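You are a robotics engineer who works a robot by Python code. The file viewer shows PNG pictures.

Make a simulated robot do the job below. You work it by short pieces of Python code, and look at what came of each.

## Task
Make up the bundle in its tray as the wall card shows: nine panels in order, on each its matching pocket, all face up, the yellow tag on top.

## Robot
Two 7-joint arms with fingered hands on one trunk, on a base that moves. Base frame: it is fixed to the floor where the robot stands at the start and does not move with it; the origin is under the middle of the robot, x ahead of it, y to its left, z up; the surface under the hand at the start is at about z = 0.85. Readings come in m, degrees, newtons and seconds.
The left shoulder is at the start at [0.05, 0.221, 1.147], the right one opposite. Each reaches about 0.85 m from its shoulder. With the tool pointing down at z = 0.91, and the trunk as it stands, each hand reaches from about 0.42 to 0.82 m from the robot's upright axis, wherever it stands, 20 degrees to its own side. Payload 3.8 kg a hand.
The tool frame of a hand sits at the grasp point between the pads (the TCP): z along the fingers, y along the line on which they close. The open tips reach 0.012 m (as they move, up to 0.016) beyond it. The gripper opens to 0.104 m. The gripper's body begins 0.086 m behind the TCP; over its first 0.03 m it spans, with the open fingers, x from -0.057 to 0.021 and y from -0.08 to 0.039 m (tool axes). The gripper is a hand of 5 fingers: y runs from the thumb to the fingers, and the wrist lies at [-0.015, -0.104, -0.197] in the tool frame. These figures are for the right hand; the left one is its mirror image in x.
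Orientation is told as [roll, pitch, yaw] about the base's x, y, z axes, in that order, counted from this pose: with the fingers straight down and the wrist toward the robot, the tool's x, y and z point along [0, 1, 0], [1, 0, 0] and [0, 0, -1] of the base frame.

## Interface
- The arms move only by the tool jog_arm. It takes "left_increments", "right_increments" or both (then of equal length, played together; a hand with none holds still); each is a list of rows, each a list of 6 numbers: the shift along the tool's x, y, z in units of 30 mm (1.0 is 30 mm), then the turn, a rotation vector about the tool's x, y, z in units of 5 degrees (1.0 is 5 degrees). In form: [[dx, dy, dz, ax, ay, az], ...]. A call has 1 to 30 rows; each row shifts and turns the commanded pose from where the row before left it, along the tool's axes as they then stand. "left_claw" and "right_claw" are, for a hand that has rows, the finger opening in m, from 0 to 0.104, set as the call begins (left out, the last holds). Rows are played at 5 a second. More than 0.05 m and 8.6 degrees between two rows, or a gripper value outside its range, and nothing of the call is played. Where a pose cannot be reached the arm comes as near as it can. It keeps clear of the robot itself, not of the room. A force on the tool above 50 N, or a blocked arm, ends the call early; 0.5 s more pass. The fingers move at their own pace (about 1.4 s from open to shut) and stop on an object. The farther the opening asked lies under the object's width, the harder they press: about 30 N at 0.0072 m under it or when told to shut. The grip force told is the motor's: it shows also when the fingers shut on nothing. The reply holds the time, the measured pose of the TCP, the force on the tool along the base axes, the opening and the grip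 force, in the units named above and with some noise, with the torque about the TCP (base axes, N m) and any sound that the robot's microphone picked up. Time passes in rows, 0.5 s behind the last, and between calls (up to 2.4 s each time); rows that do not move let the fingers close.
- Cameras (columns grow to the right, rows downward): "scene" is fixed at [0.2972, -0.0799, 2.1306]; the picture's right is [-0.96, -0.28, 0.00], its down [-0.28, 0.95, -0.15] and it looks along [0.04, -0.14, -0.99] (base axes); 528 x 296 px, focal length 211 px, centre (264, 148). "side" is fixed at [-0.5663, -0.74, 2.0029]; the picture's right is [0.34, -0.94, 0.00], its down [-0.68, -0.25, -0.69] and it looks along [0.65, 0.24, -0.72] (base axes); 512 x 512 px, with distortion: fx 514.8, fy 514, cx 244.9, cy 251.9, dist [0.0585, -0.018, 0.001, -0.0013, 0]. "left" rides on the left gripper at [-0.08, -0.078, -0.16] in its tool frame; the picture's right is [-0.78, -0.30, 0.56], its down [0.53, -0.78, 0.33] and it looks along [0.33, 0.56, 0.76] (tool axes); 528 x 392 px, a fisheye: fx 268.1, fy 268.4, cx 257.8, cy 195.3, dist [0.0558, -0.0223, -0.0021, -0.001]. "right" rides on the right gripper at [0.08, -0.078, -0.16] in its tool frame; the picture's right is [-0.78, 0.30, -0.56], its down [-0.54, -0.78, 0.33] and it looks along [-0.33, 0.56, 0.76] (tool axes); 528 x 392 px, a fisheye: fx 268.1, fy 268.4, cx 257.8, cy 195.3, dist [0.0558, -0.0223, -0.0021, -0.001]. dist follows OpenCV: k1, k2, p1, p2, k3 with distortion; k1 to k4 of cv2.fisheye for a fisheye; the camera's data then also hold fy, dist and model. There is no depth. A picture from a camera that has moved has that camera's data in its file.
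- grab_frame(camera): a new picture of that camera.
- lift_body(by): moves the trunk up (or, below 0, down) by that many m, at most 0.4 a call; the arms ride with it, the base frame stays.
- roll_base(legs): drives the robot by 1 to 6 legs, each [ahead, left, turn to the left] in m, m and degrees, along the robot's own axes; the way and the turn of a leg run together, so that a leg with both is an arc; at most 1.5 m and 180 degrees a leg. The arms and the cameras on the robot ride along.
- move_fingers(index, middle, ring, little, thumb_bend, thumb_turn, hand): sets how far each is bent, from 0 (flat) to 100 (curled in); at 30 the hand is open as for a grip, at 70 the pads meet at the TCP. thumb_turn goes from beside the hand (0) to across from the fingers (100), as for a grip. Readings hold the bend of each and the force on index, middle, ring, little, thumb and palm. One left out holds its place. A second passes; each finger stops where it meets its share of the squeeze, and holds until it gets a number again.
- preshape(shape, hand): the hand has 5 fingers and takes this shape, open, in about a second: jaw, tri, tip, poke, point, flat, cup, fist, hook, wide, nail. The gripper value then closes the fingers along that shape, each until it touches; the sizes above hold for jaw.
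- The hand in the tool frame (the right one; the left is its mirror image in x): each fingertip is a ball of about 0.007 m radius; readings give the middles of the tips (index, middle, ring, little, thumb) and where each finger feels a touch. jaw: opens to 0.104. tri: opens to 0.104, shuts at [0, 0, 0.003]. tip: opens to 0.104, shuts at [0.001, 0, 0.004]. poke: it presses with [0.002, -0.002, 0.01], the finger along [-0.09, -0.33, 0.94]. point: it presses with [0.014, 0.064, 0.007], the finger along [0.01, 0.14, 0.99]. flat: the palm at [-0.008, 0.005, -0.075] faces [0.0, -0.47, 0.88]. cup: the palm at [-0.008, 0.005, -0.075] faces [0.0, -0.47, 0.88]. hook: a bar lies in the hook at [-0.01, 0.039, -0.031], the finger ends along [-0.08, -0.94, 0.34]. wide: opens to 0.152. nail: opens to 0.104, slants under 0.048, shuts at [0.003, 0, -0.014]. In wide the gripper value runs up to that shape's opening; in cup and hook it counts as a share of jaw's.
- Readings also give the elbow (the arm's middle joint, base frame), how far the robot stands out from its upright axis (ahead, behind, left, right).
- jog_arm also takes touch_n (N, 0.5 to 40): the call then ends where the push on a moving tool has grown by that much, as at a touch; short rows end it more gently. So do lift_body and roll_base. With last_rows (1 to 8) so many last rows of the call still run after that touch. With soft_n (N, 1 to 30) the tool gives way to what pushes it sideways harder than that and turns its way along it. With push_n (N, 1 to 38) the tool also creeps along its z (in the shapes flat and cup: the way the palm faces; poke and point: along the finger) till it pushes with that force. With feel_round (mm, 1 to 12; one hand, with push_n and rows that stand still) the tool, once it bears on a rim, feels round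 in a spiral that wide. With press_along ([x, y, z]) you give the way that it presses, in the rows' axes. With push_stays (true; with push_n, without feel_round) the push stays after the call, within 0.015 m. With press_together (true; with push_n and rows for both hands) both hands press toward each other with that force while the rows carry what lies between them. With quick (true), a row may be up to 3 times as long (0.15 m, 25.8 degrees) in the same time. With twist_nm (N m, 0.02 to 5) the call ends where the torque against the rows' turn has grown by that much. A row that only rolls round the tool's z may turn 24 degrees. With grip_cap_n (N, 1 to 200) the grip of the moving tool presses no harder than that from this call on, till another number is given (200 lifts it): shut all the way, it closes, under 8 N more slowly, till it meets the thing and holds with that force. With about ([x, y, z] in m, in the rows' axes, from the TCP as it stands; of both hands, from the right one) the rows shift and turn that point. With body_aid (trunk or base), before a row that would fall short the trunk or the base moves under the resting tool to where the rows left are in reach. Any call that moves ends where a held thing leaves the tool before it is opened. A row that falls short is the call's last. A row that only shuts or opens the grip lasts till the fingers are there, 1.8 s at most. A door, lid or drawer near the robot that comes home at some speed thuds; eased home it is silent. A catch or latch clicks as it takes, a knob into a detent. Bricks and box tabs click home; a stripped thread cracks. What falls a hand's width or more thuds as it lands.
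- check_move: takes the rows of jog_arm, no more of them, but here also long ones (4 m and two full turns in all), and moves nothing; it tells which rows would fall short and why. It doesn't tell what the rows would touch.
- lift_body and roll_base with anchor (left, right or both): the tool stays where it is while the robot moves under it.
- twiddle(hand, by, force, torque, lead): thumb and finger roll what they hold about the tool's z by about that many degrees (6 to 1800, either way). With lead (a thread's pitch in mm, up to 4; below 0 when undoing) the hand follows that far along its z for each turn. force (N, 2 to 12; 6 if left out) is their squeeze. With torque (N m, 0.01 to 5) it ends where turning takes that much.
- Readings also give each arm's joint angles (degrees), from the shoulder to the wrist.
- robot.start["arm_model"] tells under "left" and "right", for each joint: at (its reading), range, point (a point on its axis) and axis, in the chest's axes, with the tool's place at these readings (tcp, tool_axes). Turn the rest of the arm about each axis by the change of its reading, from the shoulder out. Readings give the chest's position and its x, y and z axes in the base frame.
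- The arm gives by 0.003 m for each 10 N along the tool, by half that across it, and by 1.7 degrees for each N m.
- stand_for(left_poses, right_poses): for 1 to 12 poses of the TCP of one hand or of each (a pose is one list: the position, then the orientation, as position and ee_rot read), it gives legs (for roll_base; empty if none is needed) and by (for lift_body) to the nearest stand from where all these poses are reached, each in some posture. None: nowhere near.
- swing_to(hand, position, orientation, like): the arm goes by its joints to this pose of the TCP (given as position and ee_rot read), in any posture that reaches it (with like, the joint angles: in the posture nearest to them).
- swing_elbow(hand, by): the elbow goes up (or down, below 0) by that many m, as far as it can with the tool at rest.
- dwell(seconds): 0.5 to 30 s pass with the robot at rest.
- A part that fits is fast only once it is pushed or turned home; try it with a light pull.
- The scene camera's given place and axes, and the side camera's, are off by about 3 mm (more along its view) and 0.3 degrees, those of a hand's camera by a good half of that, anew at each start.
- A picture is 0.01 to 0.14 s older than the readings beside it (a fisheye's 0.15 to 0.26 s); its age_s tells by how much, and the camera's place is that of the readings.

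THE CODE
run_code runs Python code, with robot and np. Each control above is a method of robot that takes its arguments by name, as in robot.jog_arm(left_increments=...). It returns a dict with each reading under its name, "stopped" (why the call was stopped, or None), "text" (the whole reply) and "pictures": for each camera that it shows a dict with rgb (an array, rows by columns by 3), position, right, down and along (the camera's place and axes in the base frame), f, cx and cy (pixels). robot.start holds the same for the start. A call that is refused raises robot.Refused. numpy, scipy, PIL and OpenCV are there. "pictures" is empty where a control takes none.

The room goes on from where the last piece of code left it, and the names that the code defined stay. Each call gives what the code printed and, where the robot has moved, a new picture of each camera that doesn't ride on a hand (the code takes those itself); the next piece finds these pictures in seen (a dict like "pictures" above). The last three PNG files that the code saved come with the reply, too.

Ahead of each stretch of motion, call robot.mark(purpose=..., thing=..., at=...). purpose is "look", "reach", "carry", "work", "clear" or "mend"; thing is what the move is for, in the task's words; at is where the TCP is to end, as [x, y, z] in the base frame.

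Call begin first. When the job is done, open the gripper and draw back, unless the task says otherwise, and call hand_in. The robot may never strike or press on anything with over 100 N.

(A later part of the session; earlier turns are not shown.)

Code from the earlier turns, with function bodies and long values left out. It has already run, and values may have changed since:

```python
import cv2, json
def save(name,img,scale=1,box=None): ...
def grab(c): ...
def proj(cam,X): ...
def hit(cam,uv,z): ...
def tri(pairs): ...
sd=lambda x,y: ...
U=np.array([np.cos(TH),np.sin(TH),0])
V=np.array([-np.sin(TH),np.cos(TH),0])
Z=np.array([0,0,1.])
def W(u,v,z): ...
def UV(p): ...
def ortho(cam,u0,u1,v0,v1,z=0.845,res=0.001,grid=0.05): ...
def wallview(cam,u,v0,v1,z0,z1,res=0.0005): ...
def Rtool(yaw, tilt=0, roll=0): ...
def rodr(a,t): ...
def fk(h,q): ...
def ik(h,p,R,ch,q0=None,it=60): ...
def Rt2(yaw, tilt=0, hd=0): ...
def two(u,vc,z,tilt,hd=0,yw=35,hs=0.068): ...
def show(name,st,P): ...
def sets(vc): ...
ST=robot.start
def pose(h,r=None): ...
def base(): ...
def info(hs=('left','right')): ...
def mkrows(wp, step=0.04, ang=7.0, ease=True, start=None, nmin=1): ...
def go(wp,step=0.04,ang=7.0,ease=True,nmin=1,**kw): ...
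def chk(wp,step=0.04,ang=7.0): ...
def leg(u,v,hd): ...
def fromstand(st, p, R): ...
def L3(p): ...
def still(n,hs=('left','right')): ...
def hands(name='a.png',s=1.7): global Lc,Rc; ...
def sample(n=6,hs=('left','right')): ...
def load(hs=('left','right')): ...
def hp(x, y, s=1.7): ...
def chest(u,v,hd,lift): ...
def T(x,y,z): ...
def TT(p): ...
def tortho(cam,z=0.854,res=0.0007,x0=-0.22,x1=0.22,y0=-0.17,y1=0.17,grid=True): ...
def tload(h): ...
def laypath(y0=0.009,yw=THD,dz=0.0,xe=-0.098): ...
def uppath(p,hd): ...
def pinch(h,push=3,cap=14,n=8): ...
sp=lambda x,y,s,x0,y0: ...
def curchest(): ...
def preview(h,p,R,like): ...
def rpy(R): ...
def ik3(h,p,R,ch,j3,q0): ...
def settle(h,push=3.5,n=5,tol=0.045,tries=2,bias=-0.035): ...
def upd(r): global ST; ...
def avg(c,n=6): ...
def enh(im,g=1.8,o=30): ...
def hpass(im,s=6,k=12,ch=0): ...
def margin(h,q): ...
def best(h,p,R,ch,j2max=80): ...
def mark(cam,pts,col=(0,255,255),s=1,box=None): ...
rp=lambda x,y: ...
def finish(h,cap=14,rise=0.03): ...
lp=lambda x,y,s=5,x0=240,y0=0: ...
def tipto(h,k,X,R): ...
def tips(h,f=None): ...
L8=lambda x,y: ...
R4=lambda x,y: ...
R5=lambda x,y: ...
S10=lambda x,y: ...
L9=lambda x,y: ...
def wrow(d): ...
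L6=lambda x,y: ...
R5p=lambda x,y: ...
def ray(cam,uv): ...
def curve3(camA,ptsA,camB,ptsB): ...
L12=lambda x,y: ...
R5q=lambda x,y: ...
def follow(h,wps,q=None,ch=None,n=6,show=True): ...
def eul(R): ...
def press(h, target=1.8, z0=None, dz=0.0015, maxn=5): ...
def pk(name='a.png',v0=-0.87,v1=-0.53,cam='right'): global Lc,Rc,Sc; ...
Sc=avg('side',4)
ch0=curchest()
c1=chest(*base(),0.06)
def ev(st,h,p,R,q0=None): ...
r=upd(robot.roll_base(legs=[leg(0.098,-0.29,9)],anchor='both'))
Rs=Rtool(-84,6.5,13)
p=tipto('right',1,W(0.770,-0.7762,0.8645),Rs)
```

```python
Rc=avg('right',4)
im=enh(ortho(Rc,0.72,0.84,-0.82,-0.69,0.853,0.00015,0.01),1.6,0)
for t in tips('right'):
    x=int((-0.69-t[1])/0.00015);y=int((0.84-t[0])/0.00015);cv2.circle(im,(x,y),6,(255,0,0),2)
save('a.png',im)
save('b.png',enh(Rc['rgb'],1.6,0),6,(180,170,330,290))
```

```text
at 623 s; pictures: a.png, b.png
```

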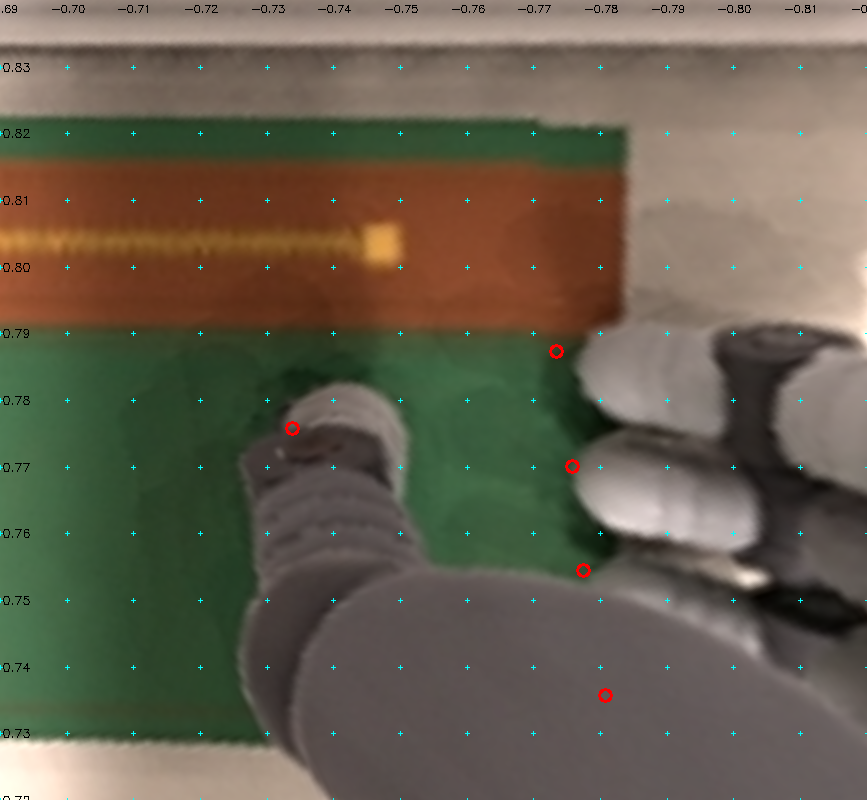

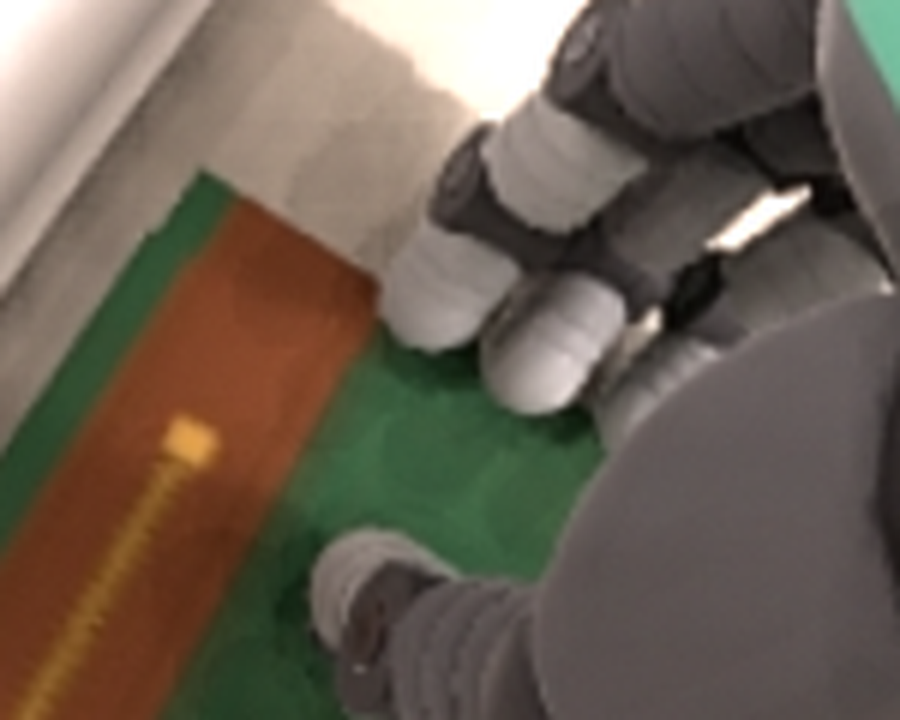

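```python
robot.mark(purpose='work',thing='green pockets: slide the lower one out',at=[float(x) for x in W(0.778,-0.792,0.863)])
p,R=pose('right')
upd(robot.jog_arm(right_increments=[list(np.r_[R.T@np.array([0,0,-0.0025])/0.03,0,0,0])]*2+[[0]*6]*2))
info(['right']);print(tips('right'),tload('right'));print(ST['text'])
```

```text
t 624.6 base [ 0.099 -0.285  9.1  ] chest [-0.025, -0.3014, 1.2134] [0.9708, -0.2268, -0.0783]
right uvz [ 0.7771 -0.7556  0.8659] rot [ 13.3  -6.3 -84. ] F [-0.5, -1.2, 5.7] w 0.0237 g 0.0 ff [0.0, 0.0, 0.0, 0.0, 0.0, 0.0] q [ 60  47 -58  53  23 -76 107] el [ 0.38 -0.67  1.1 ]
[array([ 0.7866, -0.7748,  0.8658]), array([ 0.7693, -0.7771,  0.8617]), array([ 0.7537, -0.7788,  0.8604]), array([ 0.7349, -0.782 ,  0.8701]), array([ 0.7758, -0.7371,  0.8606])] (np.float64(5.409101847492876), np.float64(0.07779910064975715))
t: 624.6
left_position: [0.5776, -0.0972, 0.9916]
left_ee_rot: [-0.1, -8.0, -76.3]
left_contact_force: [-0.1, -0.6, -0.2]
left_mean force: [-0.15, -0.22, -0.02]
left_wrist_torque: [-0.03, -0.01, 0.04]
left_gripper_width: 0.0162
left_grasp_force: 0.1
left_shape: jaw
left_bend: [64.0, 64.0, 64.0, 64.0, 64.0, 100.0]
left_finger forces: [0.0, 0.1, 0.0, 0.1, 0.0, 0.0]
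left_fingertips: [[-0.0054, 0.0146, 0.0037], [0.0105, 0.0146, 0.0047], [0.027, 0.0167, 0.0006], [0.0423, 0.0177, -0.0115], [0.0, -0.0159, 0.0029]]
left_joint angles: [55.3, 63.9, -42.2, 79.6, 109.5, -72.9, -58.8]
left_elbow: [0.2491, 0.1217, 1.1367]
right_position: [0.434, -0.9932, 0.8659]
right_ee_rot: [13.3, -6.3, -106.2]
right_contact_force: [-0.5, -1.2, 5.7]
right_mean force: [-0.35, 0.33, 4.51]
right_wrist_torque: [0.08, -0.01, 0.0]
right_gripper_width: 0.0237
right_grasp_force: 0.0
right_shape: jaw
right_bend: [60.0, 60.0, 61.0, 60.0, 61.0, 100.0]
right_finger forces: [0.0, 0.0, 0.0, 0.0, 0.0, 0.0]
right_fingertips: [[0.0067, 0.02, 0.004], [-0.0112, 0.02, 0.004], [-0.0268, 0.0199, 0.0016], [-0.0431, 0.0222, -0.012], [-0.0001, -0.019, 0.0033]]
right_joint angles: [60.5, 47.4, -58.0, 52.9, 23.1, -75.8, 107.3]
right_elbow: [0.1035, -0.7622, 1.1029]
right joints allow a turn about the tool's z of: [20.0, -70.0]
trunk travel left (down, up): [-0.285, 0.172]
robot x, y, heading: [-0.0164, -0.3016, -13.1]
stands out: [0.611, 0.383, 0.54, 0.623]
chest position: [-0.025, -0.3014, 1.2134]
chest axes: [[0.9708, -0.2268, -0.0783], [0.2275, 0.9738, -0.0006], [0.0764, -0.0173, 0.9969]]
at 625 s; pictures: scene, side
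```

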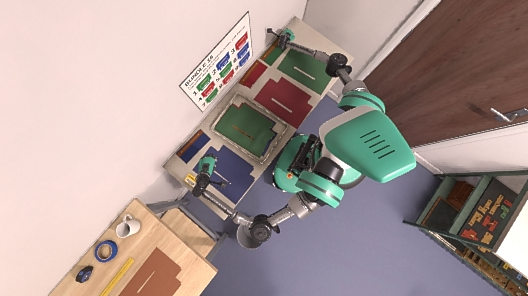

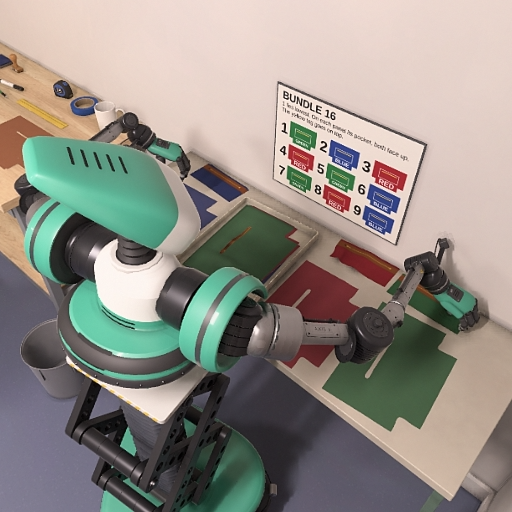

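```python
def split(h='right',n=3):
    # force on thumb / fingers from mean force and torque
    p,R=pose(h);F=np.array(ST.get(h+'_mean force',ST[h+'_contact_force']));Tq=np.array(ST[h+'_wrist_torque'])
    tp=np.array(ST[h+'_fingertips']);yt=-tp[4,1];yf=tp[1,1]
    Fz=F[2];tx=(R.T@Tq)[0]
    Ft=(tx+yf*Fz)/(yt+yf)
    print('  F %.2f tx %.3f thumb %.2f fingers %.2f Fuv'%(Fz,tx,Ft,Fz-Ft),np.round(UV(F)[:2],2),'w',ST[h+'_gripper_width'],'tips',[list(t) for t in (tips(h)[1],tips(h)[2],tips(h)[4])])
    return Ft,Fz-Ft
upd(robot.jog_arm(right_increments=[[0,0,-0.01,0.22,0,0],[0,0,0,0.22,0,0]]+[[0]*6]*3,push_n=3.0))
info(['right']);split()
```

```text
t 625.7 base [ 0.099 -0.285  9.1  ] chest [-0.0247, -0.3031, 1.2127] [0.9708, -0.2268, -0.0787]
right uvz [ 0.7764 -0.7554  0.8652] rot [ 12.9  -4.5 -83.5] F [0.2, -0.5, 3.5] w 0.0254 g 0.2 ff [0.1, 0.1, 0.0, 0.0, 0.0, 0.1] q [ 61  48 -57  52  25 -75 106] el [ 0.38 -0.67  1.1 ]
  F 2.28 tx 0.040 thumb 2.09 fingers 0.19 Fuv [ 0.14 -0.67] w 0.0254 tips [[np.float64(0.7687), np.float64(-0.7769), np.float64(0.8604)], [np.float64(0.7531), np.float64(-0.7787), np.float64(0.8592)], [np.float64(0.7752), np.float64(-0.7348), np.float64(0.8602)]]
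at 626 s; pictures: scene, side
```

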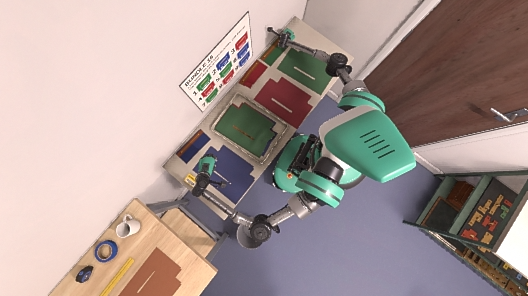

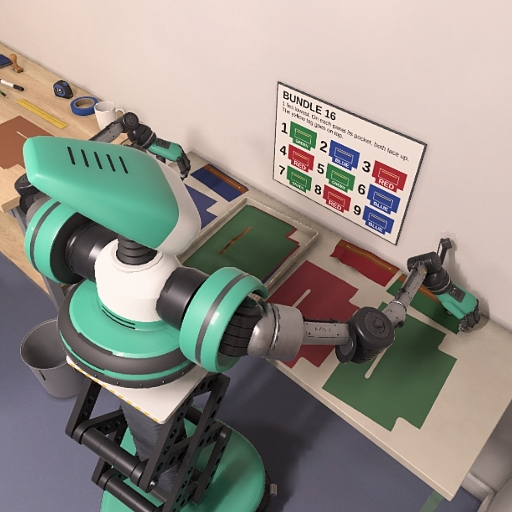

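```python
upd(robot.jog_arm(right_increments=[[0,0,0,0.32,0,0]]+[[0]*6]*3,push_n=3.0))
info(['right']);split()
Rc=avg('right',3)
save('b.png',enh(Rc['rgb'],1.6,0),6,(180,170,330,290))
```

```text
t 626.9 base [ 0.099 -0.285  9.1  ] chest [-0.0248, -0.303, 1.2127] [0.9708, -0.2268, -0.0787]
right uvz [ 0.7764 -0.755   0.8647] rot [ 13.2  -2.8 -83. ] F [-0.4, -0.1, 2.7] w 0.0255 g 0.1 ff [0.0, 0.2, 0.3, 0.0, 0.0, 0.0] q [ 60  48 -56  52  26 -74 104] el [ 0.38 -0.67  1.1 ]
  F 2.63 tx -0.010 thumb 1.04 fingers 1.59 Fuv [-0.1  -0.56] w 0.0255 tips [[np.float64(0.769), np.float64(-0.7764), np.float64(0.8592)], [np.float64(0.7529), np.float64(-0.7782), np.float64(0.8599)], [np.float64(0.7751), np.float64(-0.7342), np.float64(0.8604)]]
at 627 s; pictures: scene, side, b.png
```

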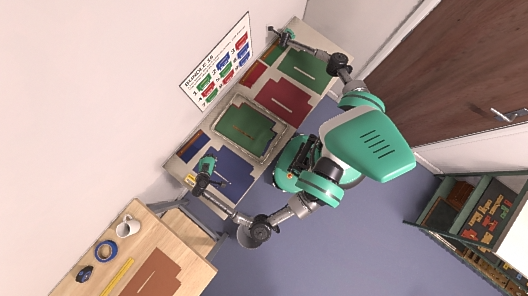

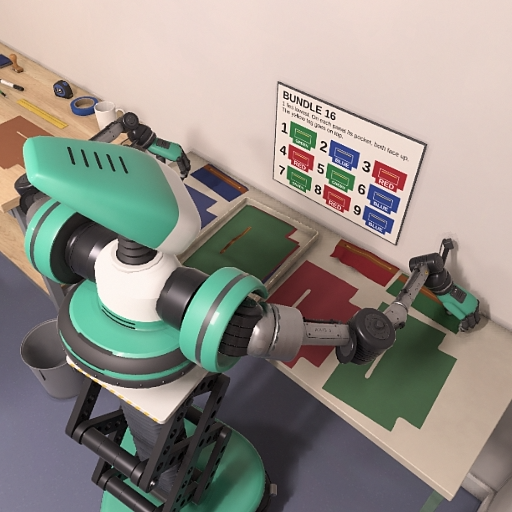

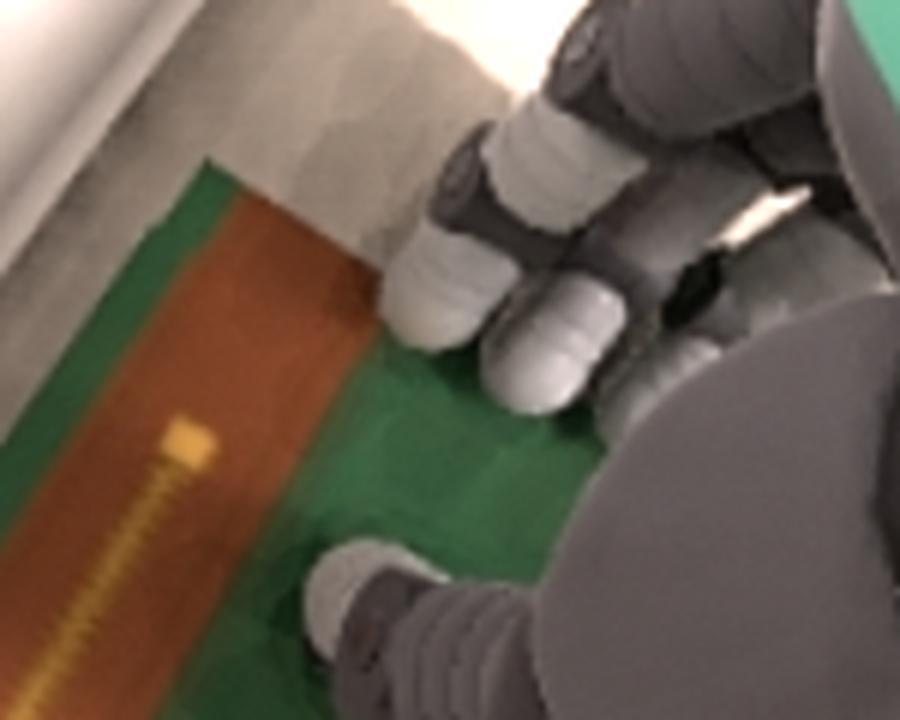

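```python
def spread(h,w,drot,push=3.0,n=2,extra=3,share=0.5):
    p,R=pose(h);dw=w-ST[h+'_gripper_width']
    d=R[:,1].copy();d[2]=0;d/=np.linalg.norm(d);d=R.T@d*dw*share/n/0.03
    rows=[[float(d[0]),float(d[1]),float(d[2]),drot/5/n,0,0]]*n+[[0]*6]*extra
    upd(robot.jog_arm(**{h+'_increments':rows,h+'_claw':w},push_n=push))
spread('right',0.055,0.9)
info(['right']);split()
```

```text
t 628.4 base [ 0.099 -0.285  9.1  ] chest [-0.0247, -0.3028, 1.2127] [0.9708, -0.2268, -0.0787]
right uvz [ 0.7786 -0.7692  0.8642] rot [ 12.7  -1.7 -83. ] F [-0.8, 0.4, 2.9] w 0.0546 g 0.1 ff [0.1, 0.2, 0.3, 0.0, 0.1, 0.1] q [ 61  48 -55  48  28 -72 101] el [ 0.38 -0.67  1.11]
  F 2.60 tx 0.052 thumb 2.06 fingers 0.54 Fuv [-0.01  0.35] w 0.0546 tips [[np.float64(0.7729), np.float64(-0.806), np.float64(0.8591)], [np.float64(0.7565), np.float64(-0.8077), np.float64(0.8589)], [np.float64(0.7764), np.float64(-0.735), np.float64(0.8608)]]
at 629 s; pictures: scene, side
```

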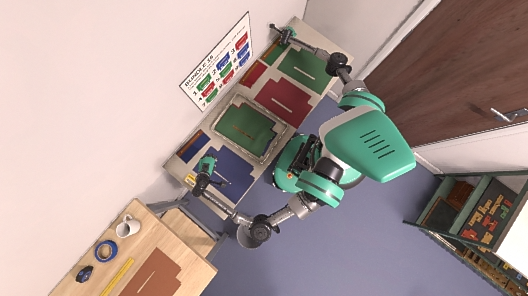

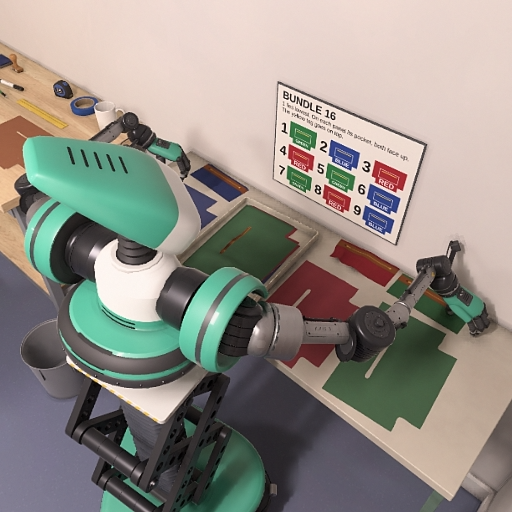

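```python
pk('a.png',-0.88,-0.52)
save('b.png',enh(Rc['rgb'],1.6,0),5,(150,150,350,310))
```

```text
at 629 s; pictures: a.png, b.png
```

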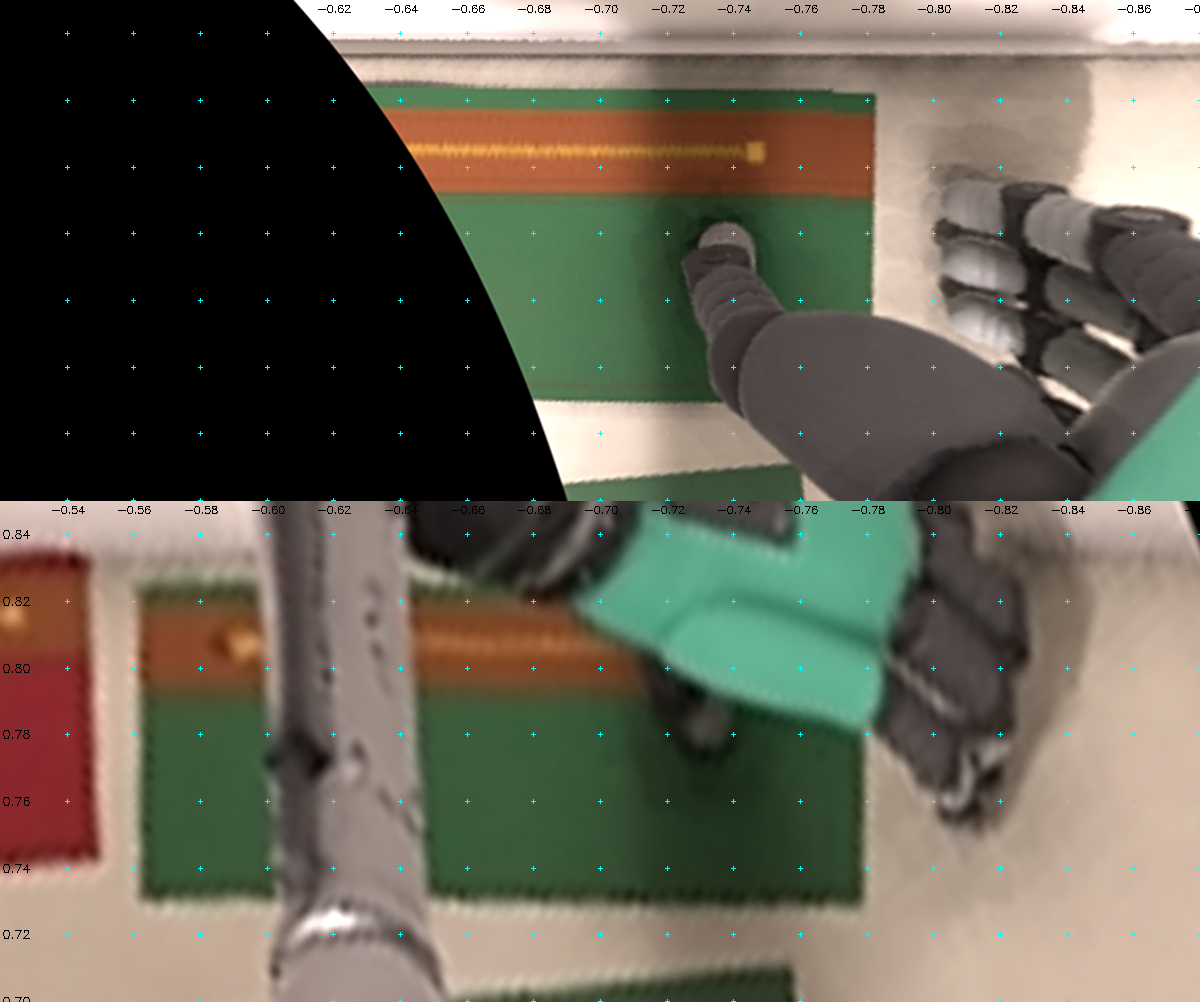

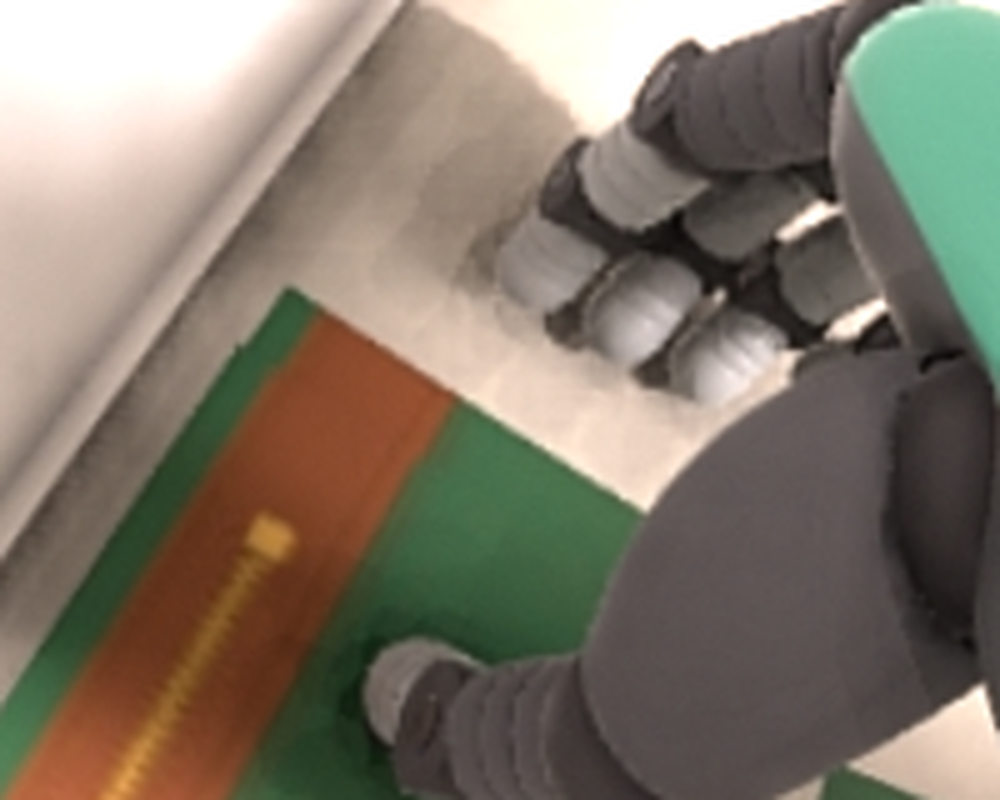

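```python
robot.mark(purpose='mend',thing='green pockets: draw them clear of the red pocket',at=[float(x) for x in W(0.778,-0.833,0.864)])
Rs=Rtool(-84,0.3,13)
tipm=np.array([-0.0112,0.017,0.004])
p,R=pose('right')
p1=W(0.770,-0.7755,0.8625)-Rs@tipm;print(UV(p1))
go({'right':[(p+0.005*Z,R),((p+p1)/2+0.005*Z,Rs),(p1,Rs)]},step=0.006,right_claw=0.02)
info(['right']);print(tips('right'))
```

```text
[ 0.77817782 -0.75751329  0.86882783]
t 630.0 base [ 0.099 -0.285  9.1  ] chest [-0.0245, -0.3033, 1.2127] [0.9707, -0.2268, -0.079]
right uvz [ 0.7793 -0.7584  0.8668] rot [ 13.3  -0.3 -84. ] F [0.7, -1.0, 0.3] w 0.022 g 0.0 ff [0.0, 0.1, 0.0, 0.0, 0.0, 0.1] q [ 61  48 -55  50  28 -74 103] el [ 0.38 -0.67  1.11]
[array([ 0.7879, -0.773 ,  0.8655]), array([ 0.7712, -0.7765,  0.8614]), array([ 0.7553, -0.7777,  0.8604]), array([ 0.738 , -0.7821,  0.8699]), array([ 0.7779, -0.7434,  0.8648])]
at 630 s; pictures: scene, side
```

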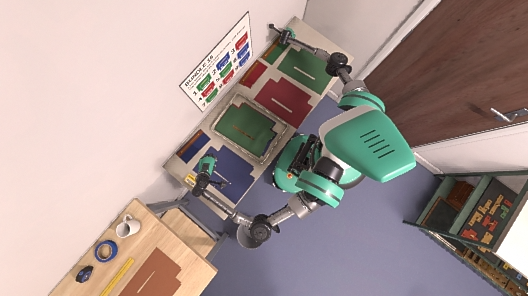

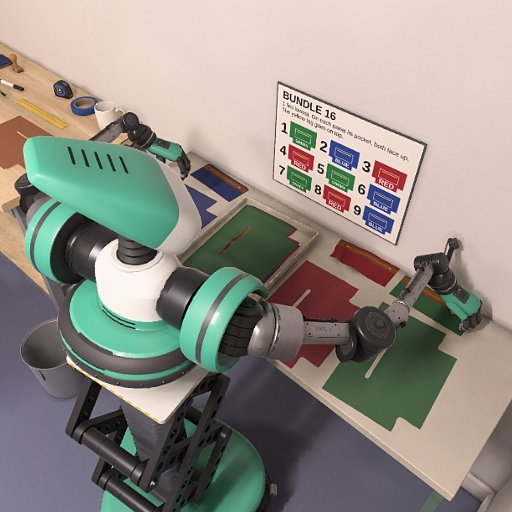

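```python
Rc=avg('right',4)
im=enh(ortho(Rc,0.72,0.84,-0.82,-0.69,0.853,0.00015,0.01),1.6,0)
for t in tips('right'):
    x=int((-0.69-t[1])/0.00015);y=int((0.84-t[0])/0.00015);cv2.circle(im,(x,y),6,(255,0,0),2)
save('a.png',im)
```

```text
at 630 s; pictures: a.png
```

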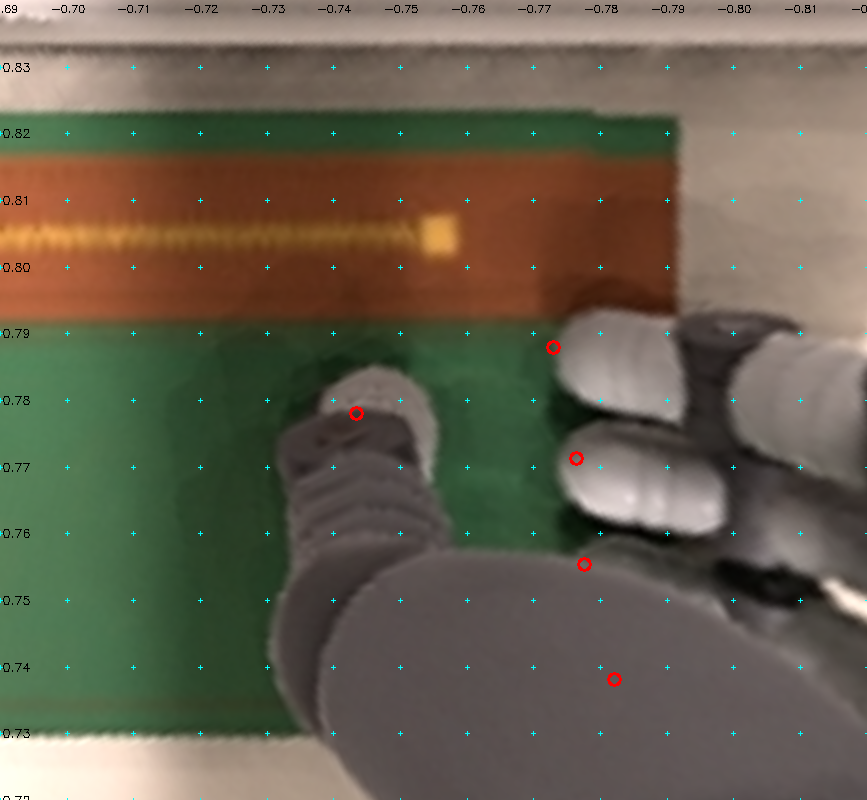

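```python
p,R=pose('right')
go({'right':[(p+0.003*Z-0.003*V,Rs),(p+0.002*Z-0.0078*V-0.001*U,Rs),(p-0.0015*Z-0.0078*V-0.001*U,Rs)]},step=0.004,ease=False)
upd(robot.jog_arm(**still(3,['right']),push_n=3.0));split()
p,R=pose('right')
d=R.T@(-V)/0.03
upd(robot.jog_arm(right_increments=[list(d*s)+[0,0,0] for s in (0.004,0.008,0.012,0.014,0.014,0.012,0.006)]+[[0]*6]*2,push_n=3.0))
info(['right']);split()
```

```text
F 1.49 tx -0.062 thumb -1.10 fingers 2.59 Fuv [ 0.13 -0.37] w 0.021 tips [[np.float64(0.7703), np.float64(-0.7839), np.float64(0.8586)], [np.float64(0.7538), np.float64(-0.7859), np.float64(0.8588)], [np.float64(0.7765), np.float64(-0.7486), np.float64(0.8629)]]
t 634.2 base [ 0.099 -0.285  9.1  ] chest [-0.0262, -0.3011, 1.2136] [0.9708, -0.2268, -0.0785]
right uvz [ 0.7773 -0.8357  0.8645] rot [ 12.7  -0.8 -84. ] F [-0.1, 2.2, 4.5] w 0.0212 g 0.0 ff [0.0, 0.3, 0.9, 0.0, 0.0, 0.1] q [ 65  45 -52  31  29 -63  91] el [ 0.39 -0.66  1.12]
  F 3.73 tx -0.053 thumb 0.26 fingers 3.47 Fuv [0.07 1.07] w 0.0212 tips [[np.float64(0.7697), np.float64(-0.8531), np.float64(0.8582)], [np.float64(0.7532), np.float64(-0.8557), np.float64(0.8582)], [np.float64(0.7757), np.float64(-0.8179), np.float64(0.8611)]]
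at 634 s; pictures: scene, side
```

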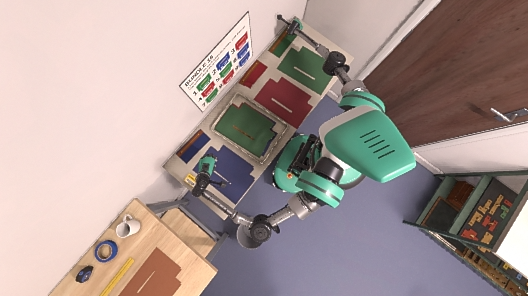

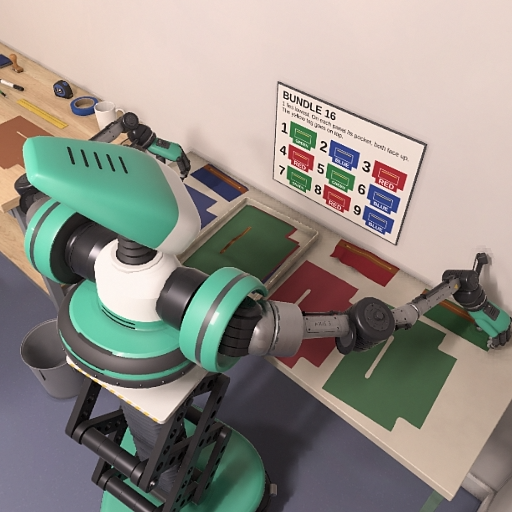

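```python
pk('a.png',-0.90,-0.53)
save('b.png',enh(Rc['rgb'],1.6,0),5,(150,150,350,310))
```

```text
at 634 s; pictures: a.png, b.png
```

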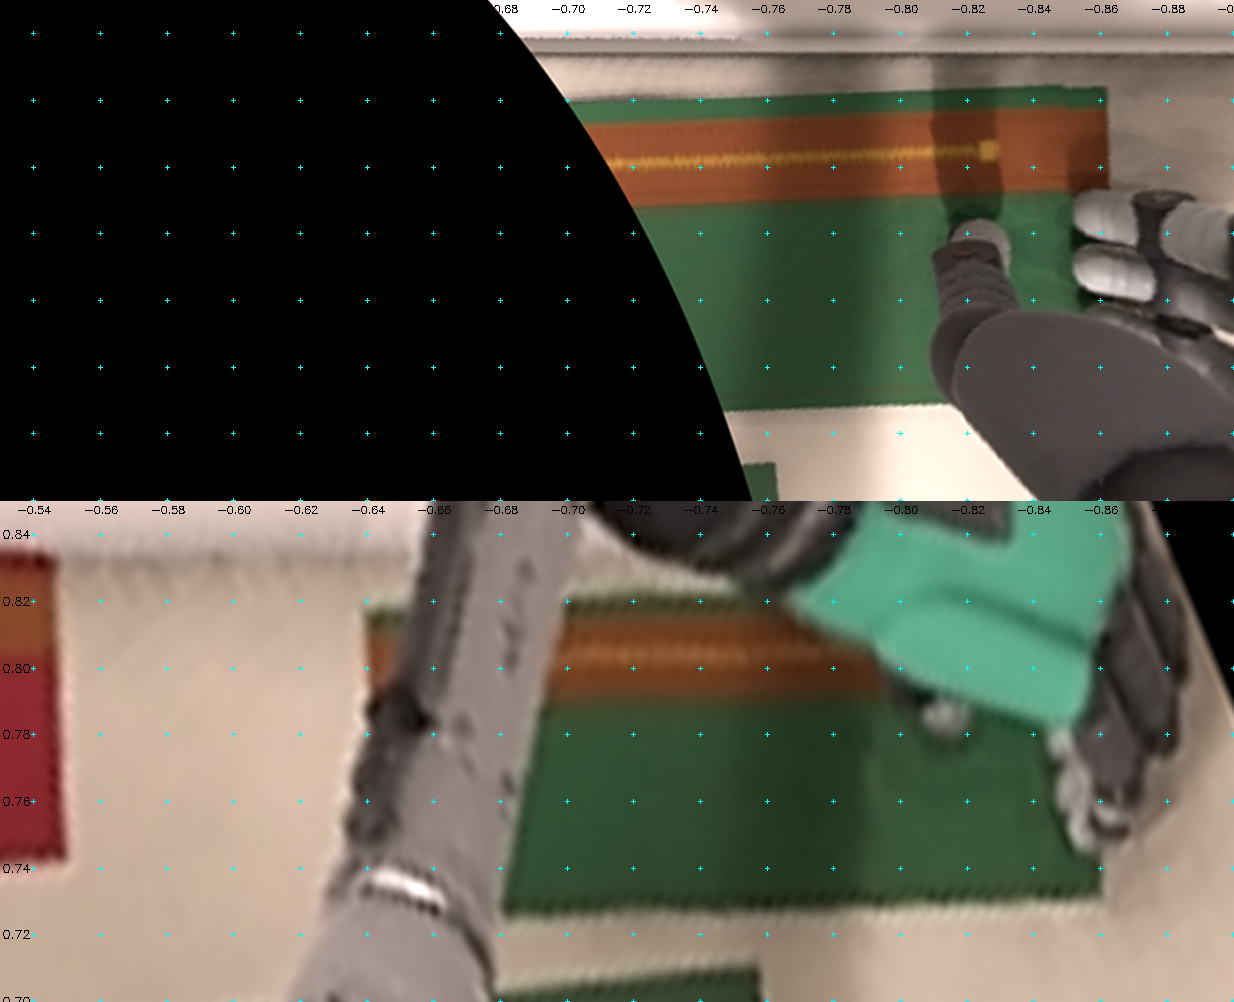

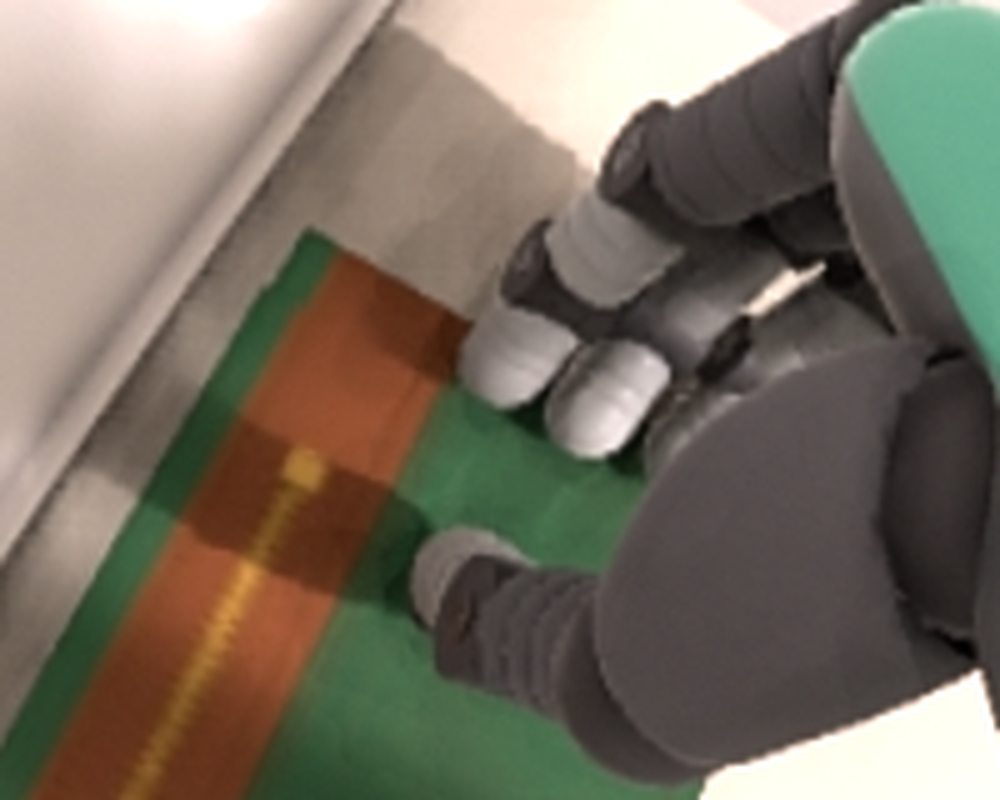

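```python
robot.mark(purpose='work',thing='top green pocket: slide it off the lower one',at=[float(x) for x in W(0.776,-0.797,0.864)])
upd(robot.jog_arm(right_increments=[[0,0,0,-0.25,0,0]]*2+[[0]*6]*3,about=[-0.011,0.0175,0.011],push_n=3.5))
info(['right']);split()
```

```text
t 635.4 base [ 0.099 -0.285  9.1  ] chest [-0.0261, -0.3013, 1.2136] [0.9708, -0.2268, -0.0786]
right uvz [ 0.7765 -0.8352  0.8641] rot [ 12.9  -3.1 -84.4] F [1.3, -0.4, 3.3] w 0.0213 g 0.0 ff [0.0, 0.1, 1.6, 0.0, 0.0, 0.1] q [ 64  45 -53  33  26 -64  94] el [ 0.4  -0.66  1.12]
  F 3.45 tx -0.054 thumb 0.07 fingers 3.38 Fuv [ 0.77 -0.29] w 0.0213 tips [[np.float64(0.7689), np.float64(-0.8529), np.float64(0.8584)], [np.float64(0.7523), np.float64(-0.8552), np.float64(0.8577)], [np.float64(0.7751), np.float64(-0.8176), np.float64(0.86)]]
at 635 s; pictures: scene, side
```

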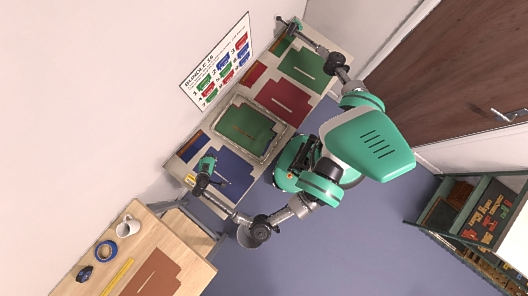

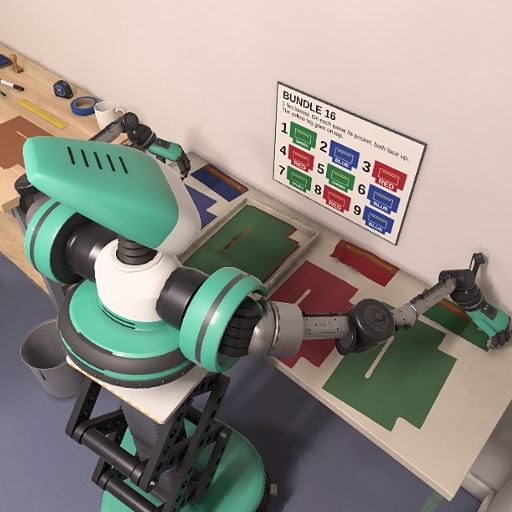

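```python
spread('right',0.048,0.2,push=3.5,share=-0.53)
info(['right']);split()
```

```text
t 636.9 base [ 0.099 -0.285  9.1  ] chest [-0.0259, -0.3014, 1.2136] [0.9708, -0.2267, -0.0788]
right uvz [ 0.777  -0.8212  0.8628] rot [ 12.9  -2.8 -84.4] F [1.0, 1.0, 4.0] w 0.0421 g 0.1 ff [0.0, 0.2, 0.9, 0.1, 0.1, 0.0] q [ 63  46 -53  38  26 -66  96] el [ 0.39 -0.66  1.11]
  F 3.60 tx -0.019 thumb 1.63 fingers 1.97 Fuv [-0.18 -0.31] w 0.0421 tips [[np.float64(0.7702), np.float64(-0.8525), np.float64(0.8579)], [np.float64(0.7535), np.float64(-0.8512), np.float64(0.8581)], [np.float64(0.776), np.float64(-0.7967), np.float64(0.8601)]]
at 637 s; pictures: scene, side
```

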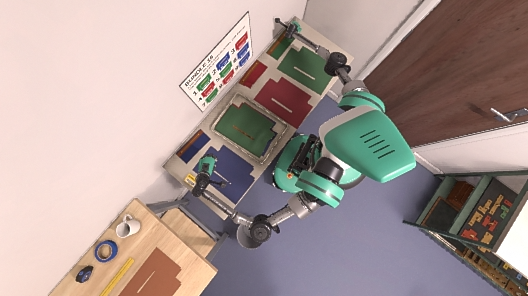

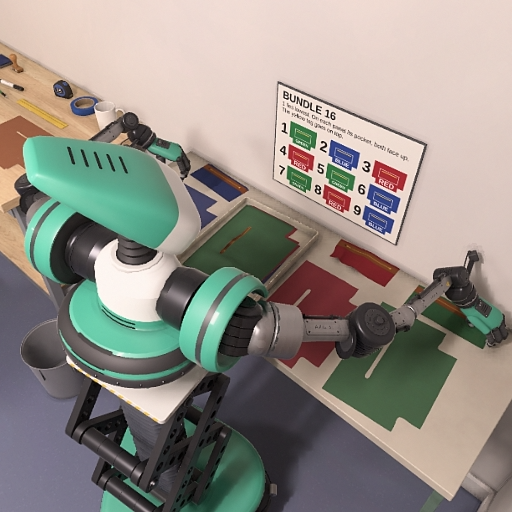

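```python
pk('a.png',-0.90,-0.53)
save('b.png',enh(Rc['rgb'],1.6,0),5,(150,150,350,310))
```

```text
at 637 s; pictures: a.png, b.png
```

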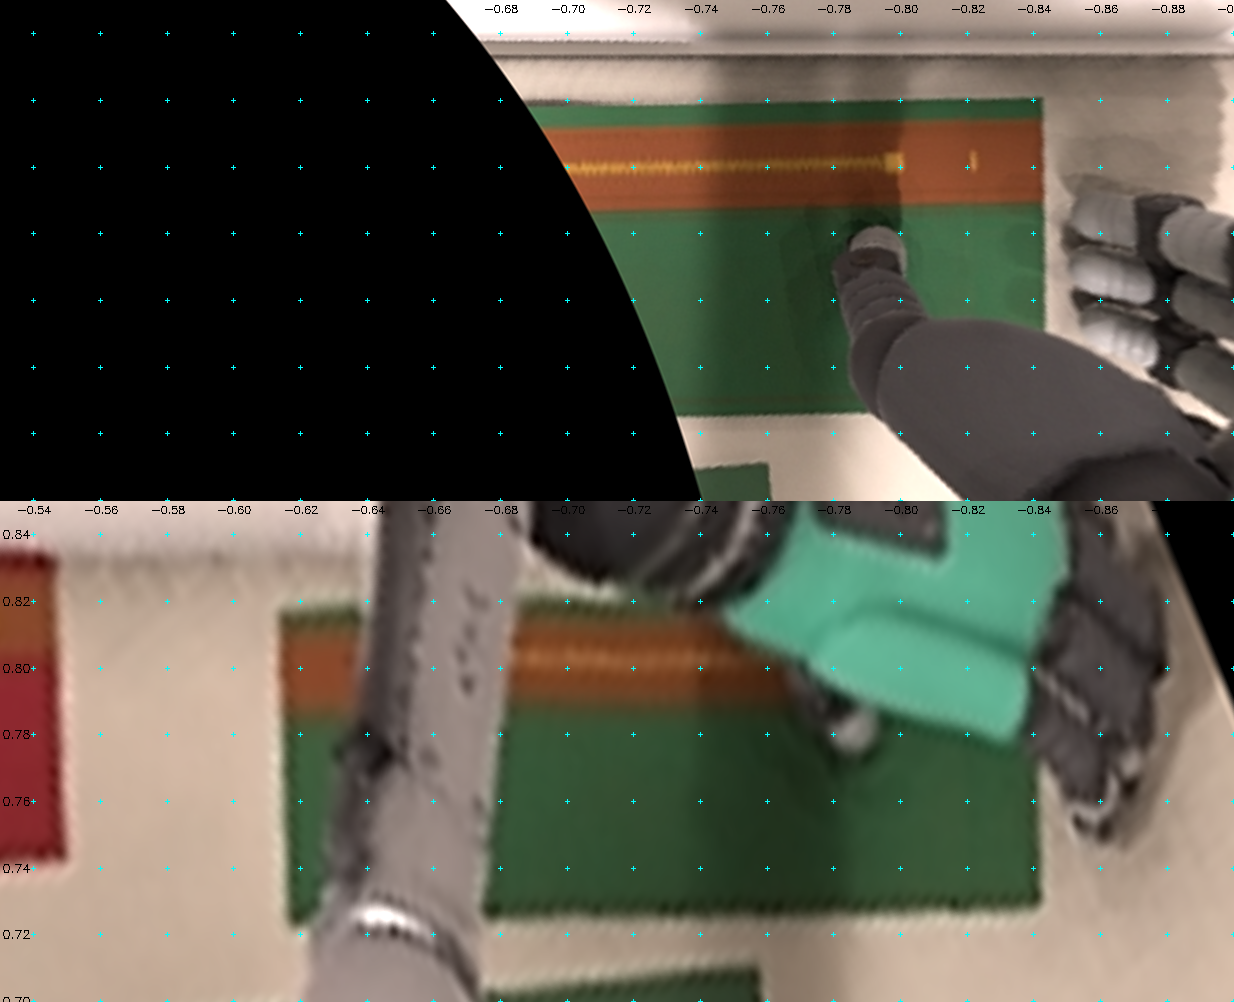

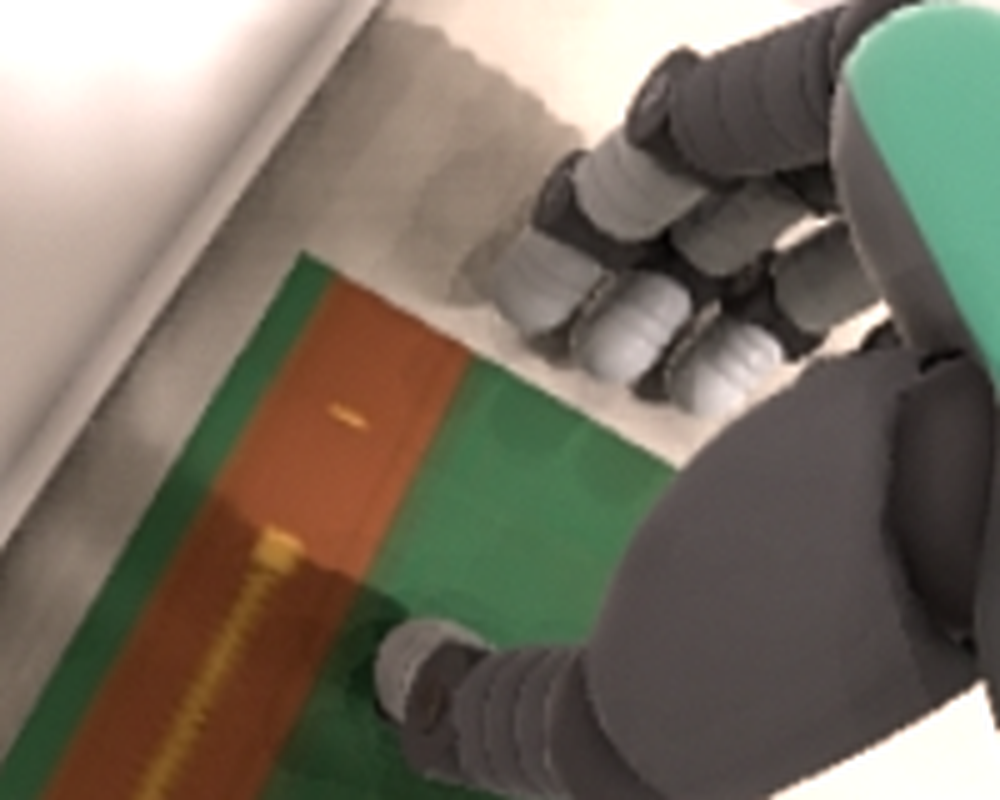

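```python
robot.mark(purpose='mend',thing='green pockets: pin the lower one again',at=[float(x) for x in W(0.776,-0.811,0.864)])
p,R=pose('right')
upd(robot.jog_arm(right_increments=[list(R.T@(0.006*Z)/0.03)+[0,0,0]]))
Rs=Rtool(-84,2.9,13)
tipm=np.array([-0.0112,0.020,0.004])
p1=W(0.768,-0.830,0.8595)-Rs@tipm;print(UV(p1))
go({'right':[(p1+0.006*Z,Rs),(p1+0.002*Z,Rs)]},step=0.004,right_claw=0.026)
info(['right']);print(tips('right'),ST['right_bend'])
upd(robot.jog_arm(right_increments=[[0,0,0.05,0,0,0]]+[[0]*6]*4,push_n=4.0));split()
```

```text
[ 0.77583646 -0.8087655   0.86489686]
t 639.8 base [ 0.099 -0.285  9.1  ] chest [-0.0236, -0.3014, 1.2135] [0.9707, -0.2268, -0.0791]
right uvz [ 0.7754 -0.8066  0.8666] rot [ 12.9  -2.9 -84. ] F [-0.6, -0.6, 0.6] w 0.0269 g 0.0 ff [0.0, 0.0, 0.0, 0.0, 0.1, 0.0] q [ 61  48 -53  44  26 -69  98] el [ 0.38 -0.67  1.11]
[array([ 0.784 , -0.826 ,  0.8649]), array([ 0.7687, -0.8282,  0.8613]), array([ 0.7505, -0.8309,  0.8611]), array([ 0.7331, -0.8333,  0.8697]), array([ 0.7737, -0.7873,  0.8628])] [61.0, 60.0, 60.0, 60.0, 60.0, 100.0]
  F 3.51 tx -0.021 thumb 1.24 fingers 2.27 Fuv [-0.28 -0.3 ] w 0.0248 tips [[np.float64(0.7689), np.float64(-0.8299), np.float64(0.8594)], [np.float64(0.7505), np.float64(-0.8314), np.float64(0.8596)], [np.float64(0.7741), np.float64(-0.7878), np.float64(0.8613)]]
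at 641 s; pictures: scene, side
```

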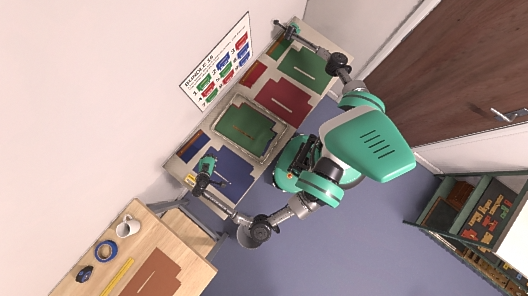

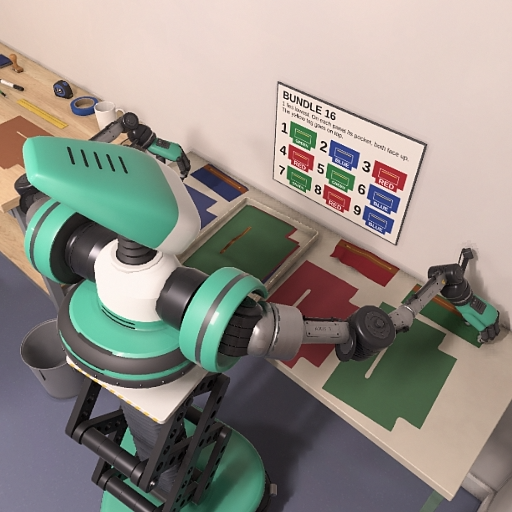

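```python
pk('a.png',-0.90,-0.53)
print(ST['right_bend'],ST['right_finger forces'])
```

```text
[60.0, 60.0, 60.0, 60.0, 61.0, 100.0] [0.0, 0.5, 0.0, 0.1, 0.4, 0.0]
at 641 s; pictures: a.png
```

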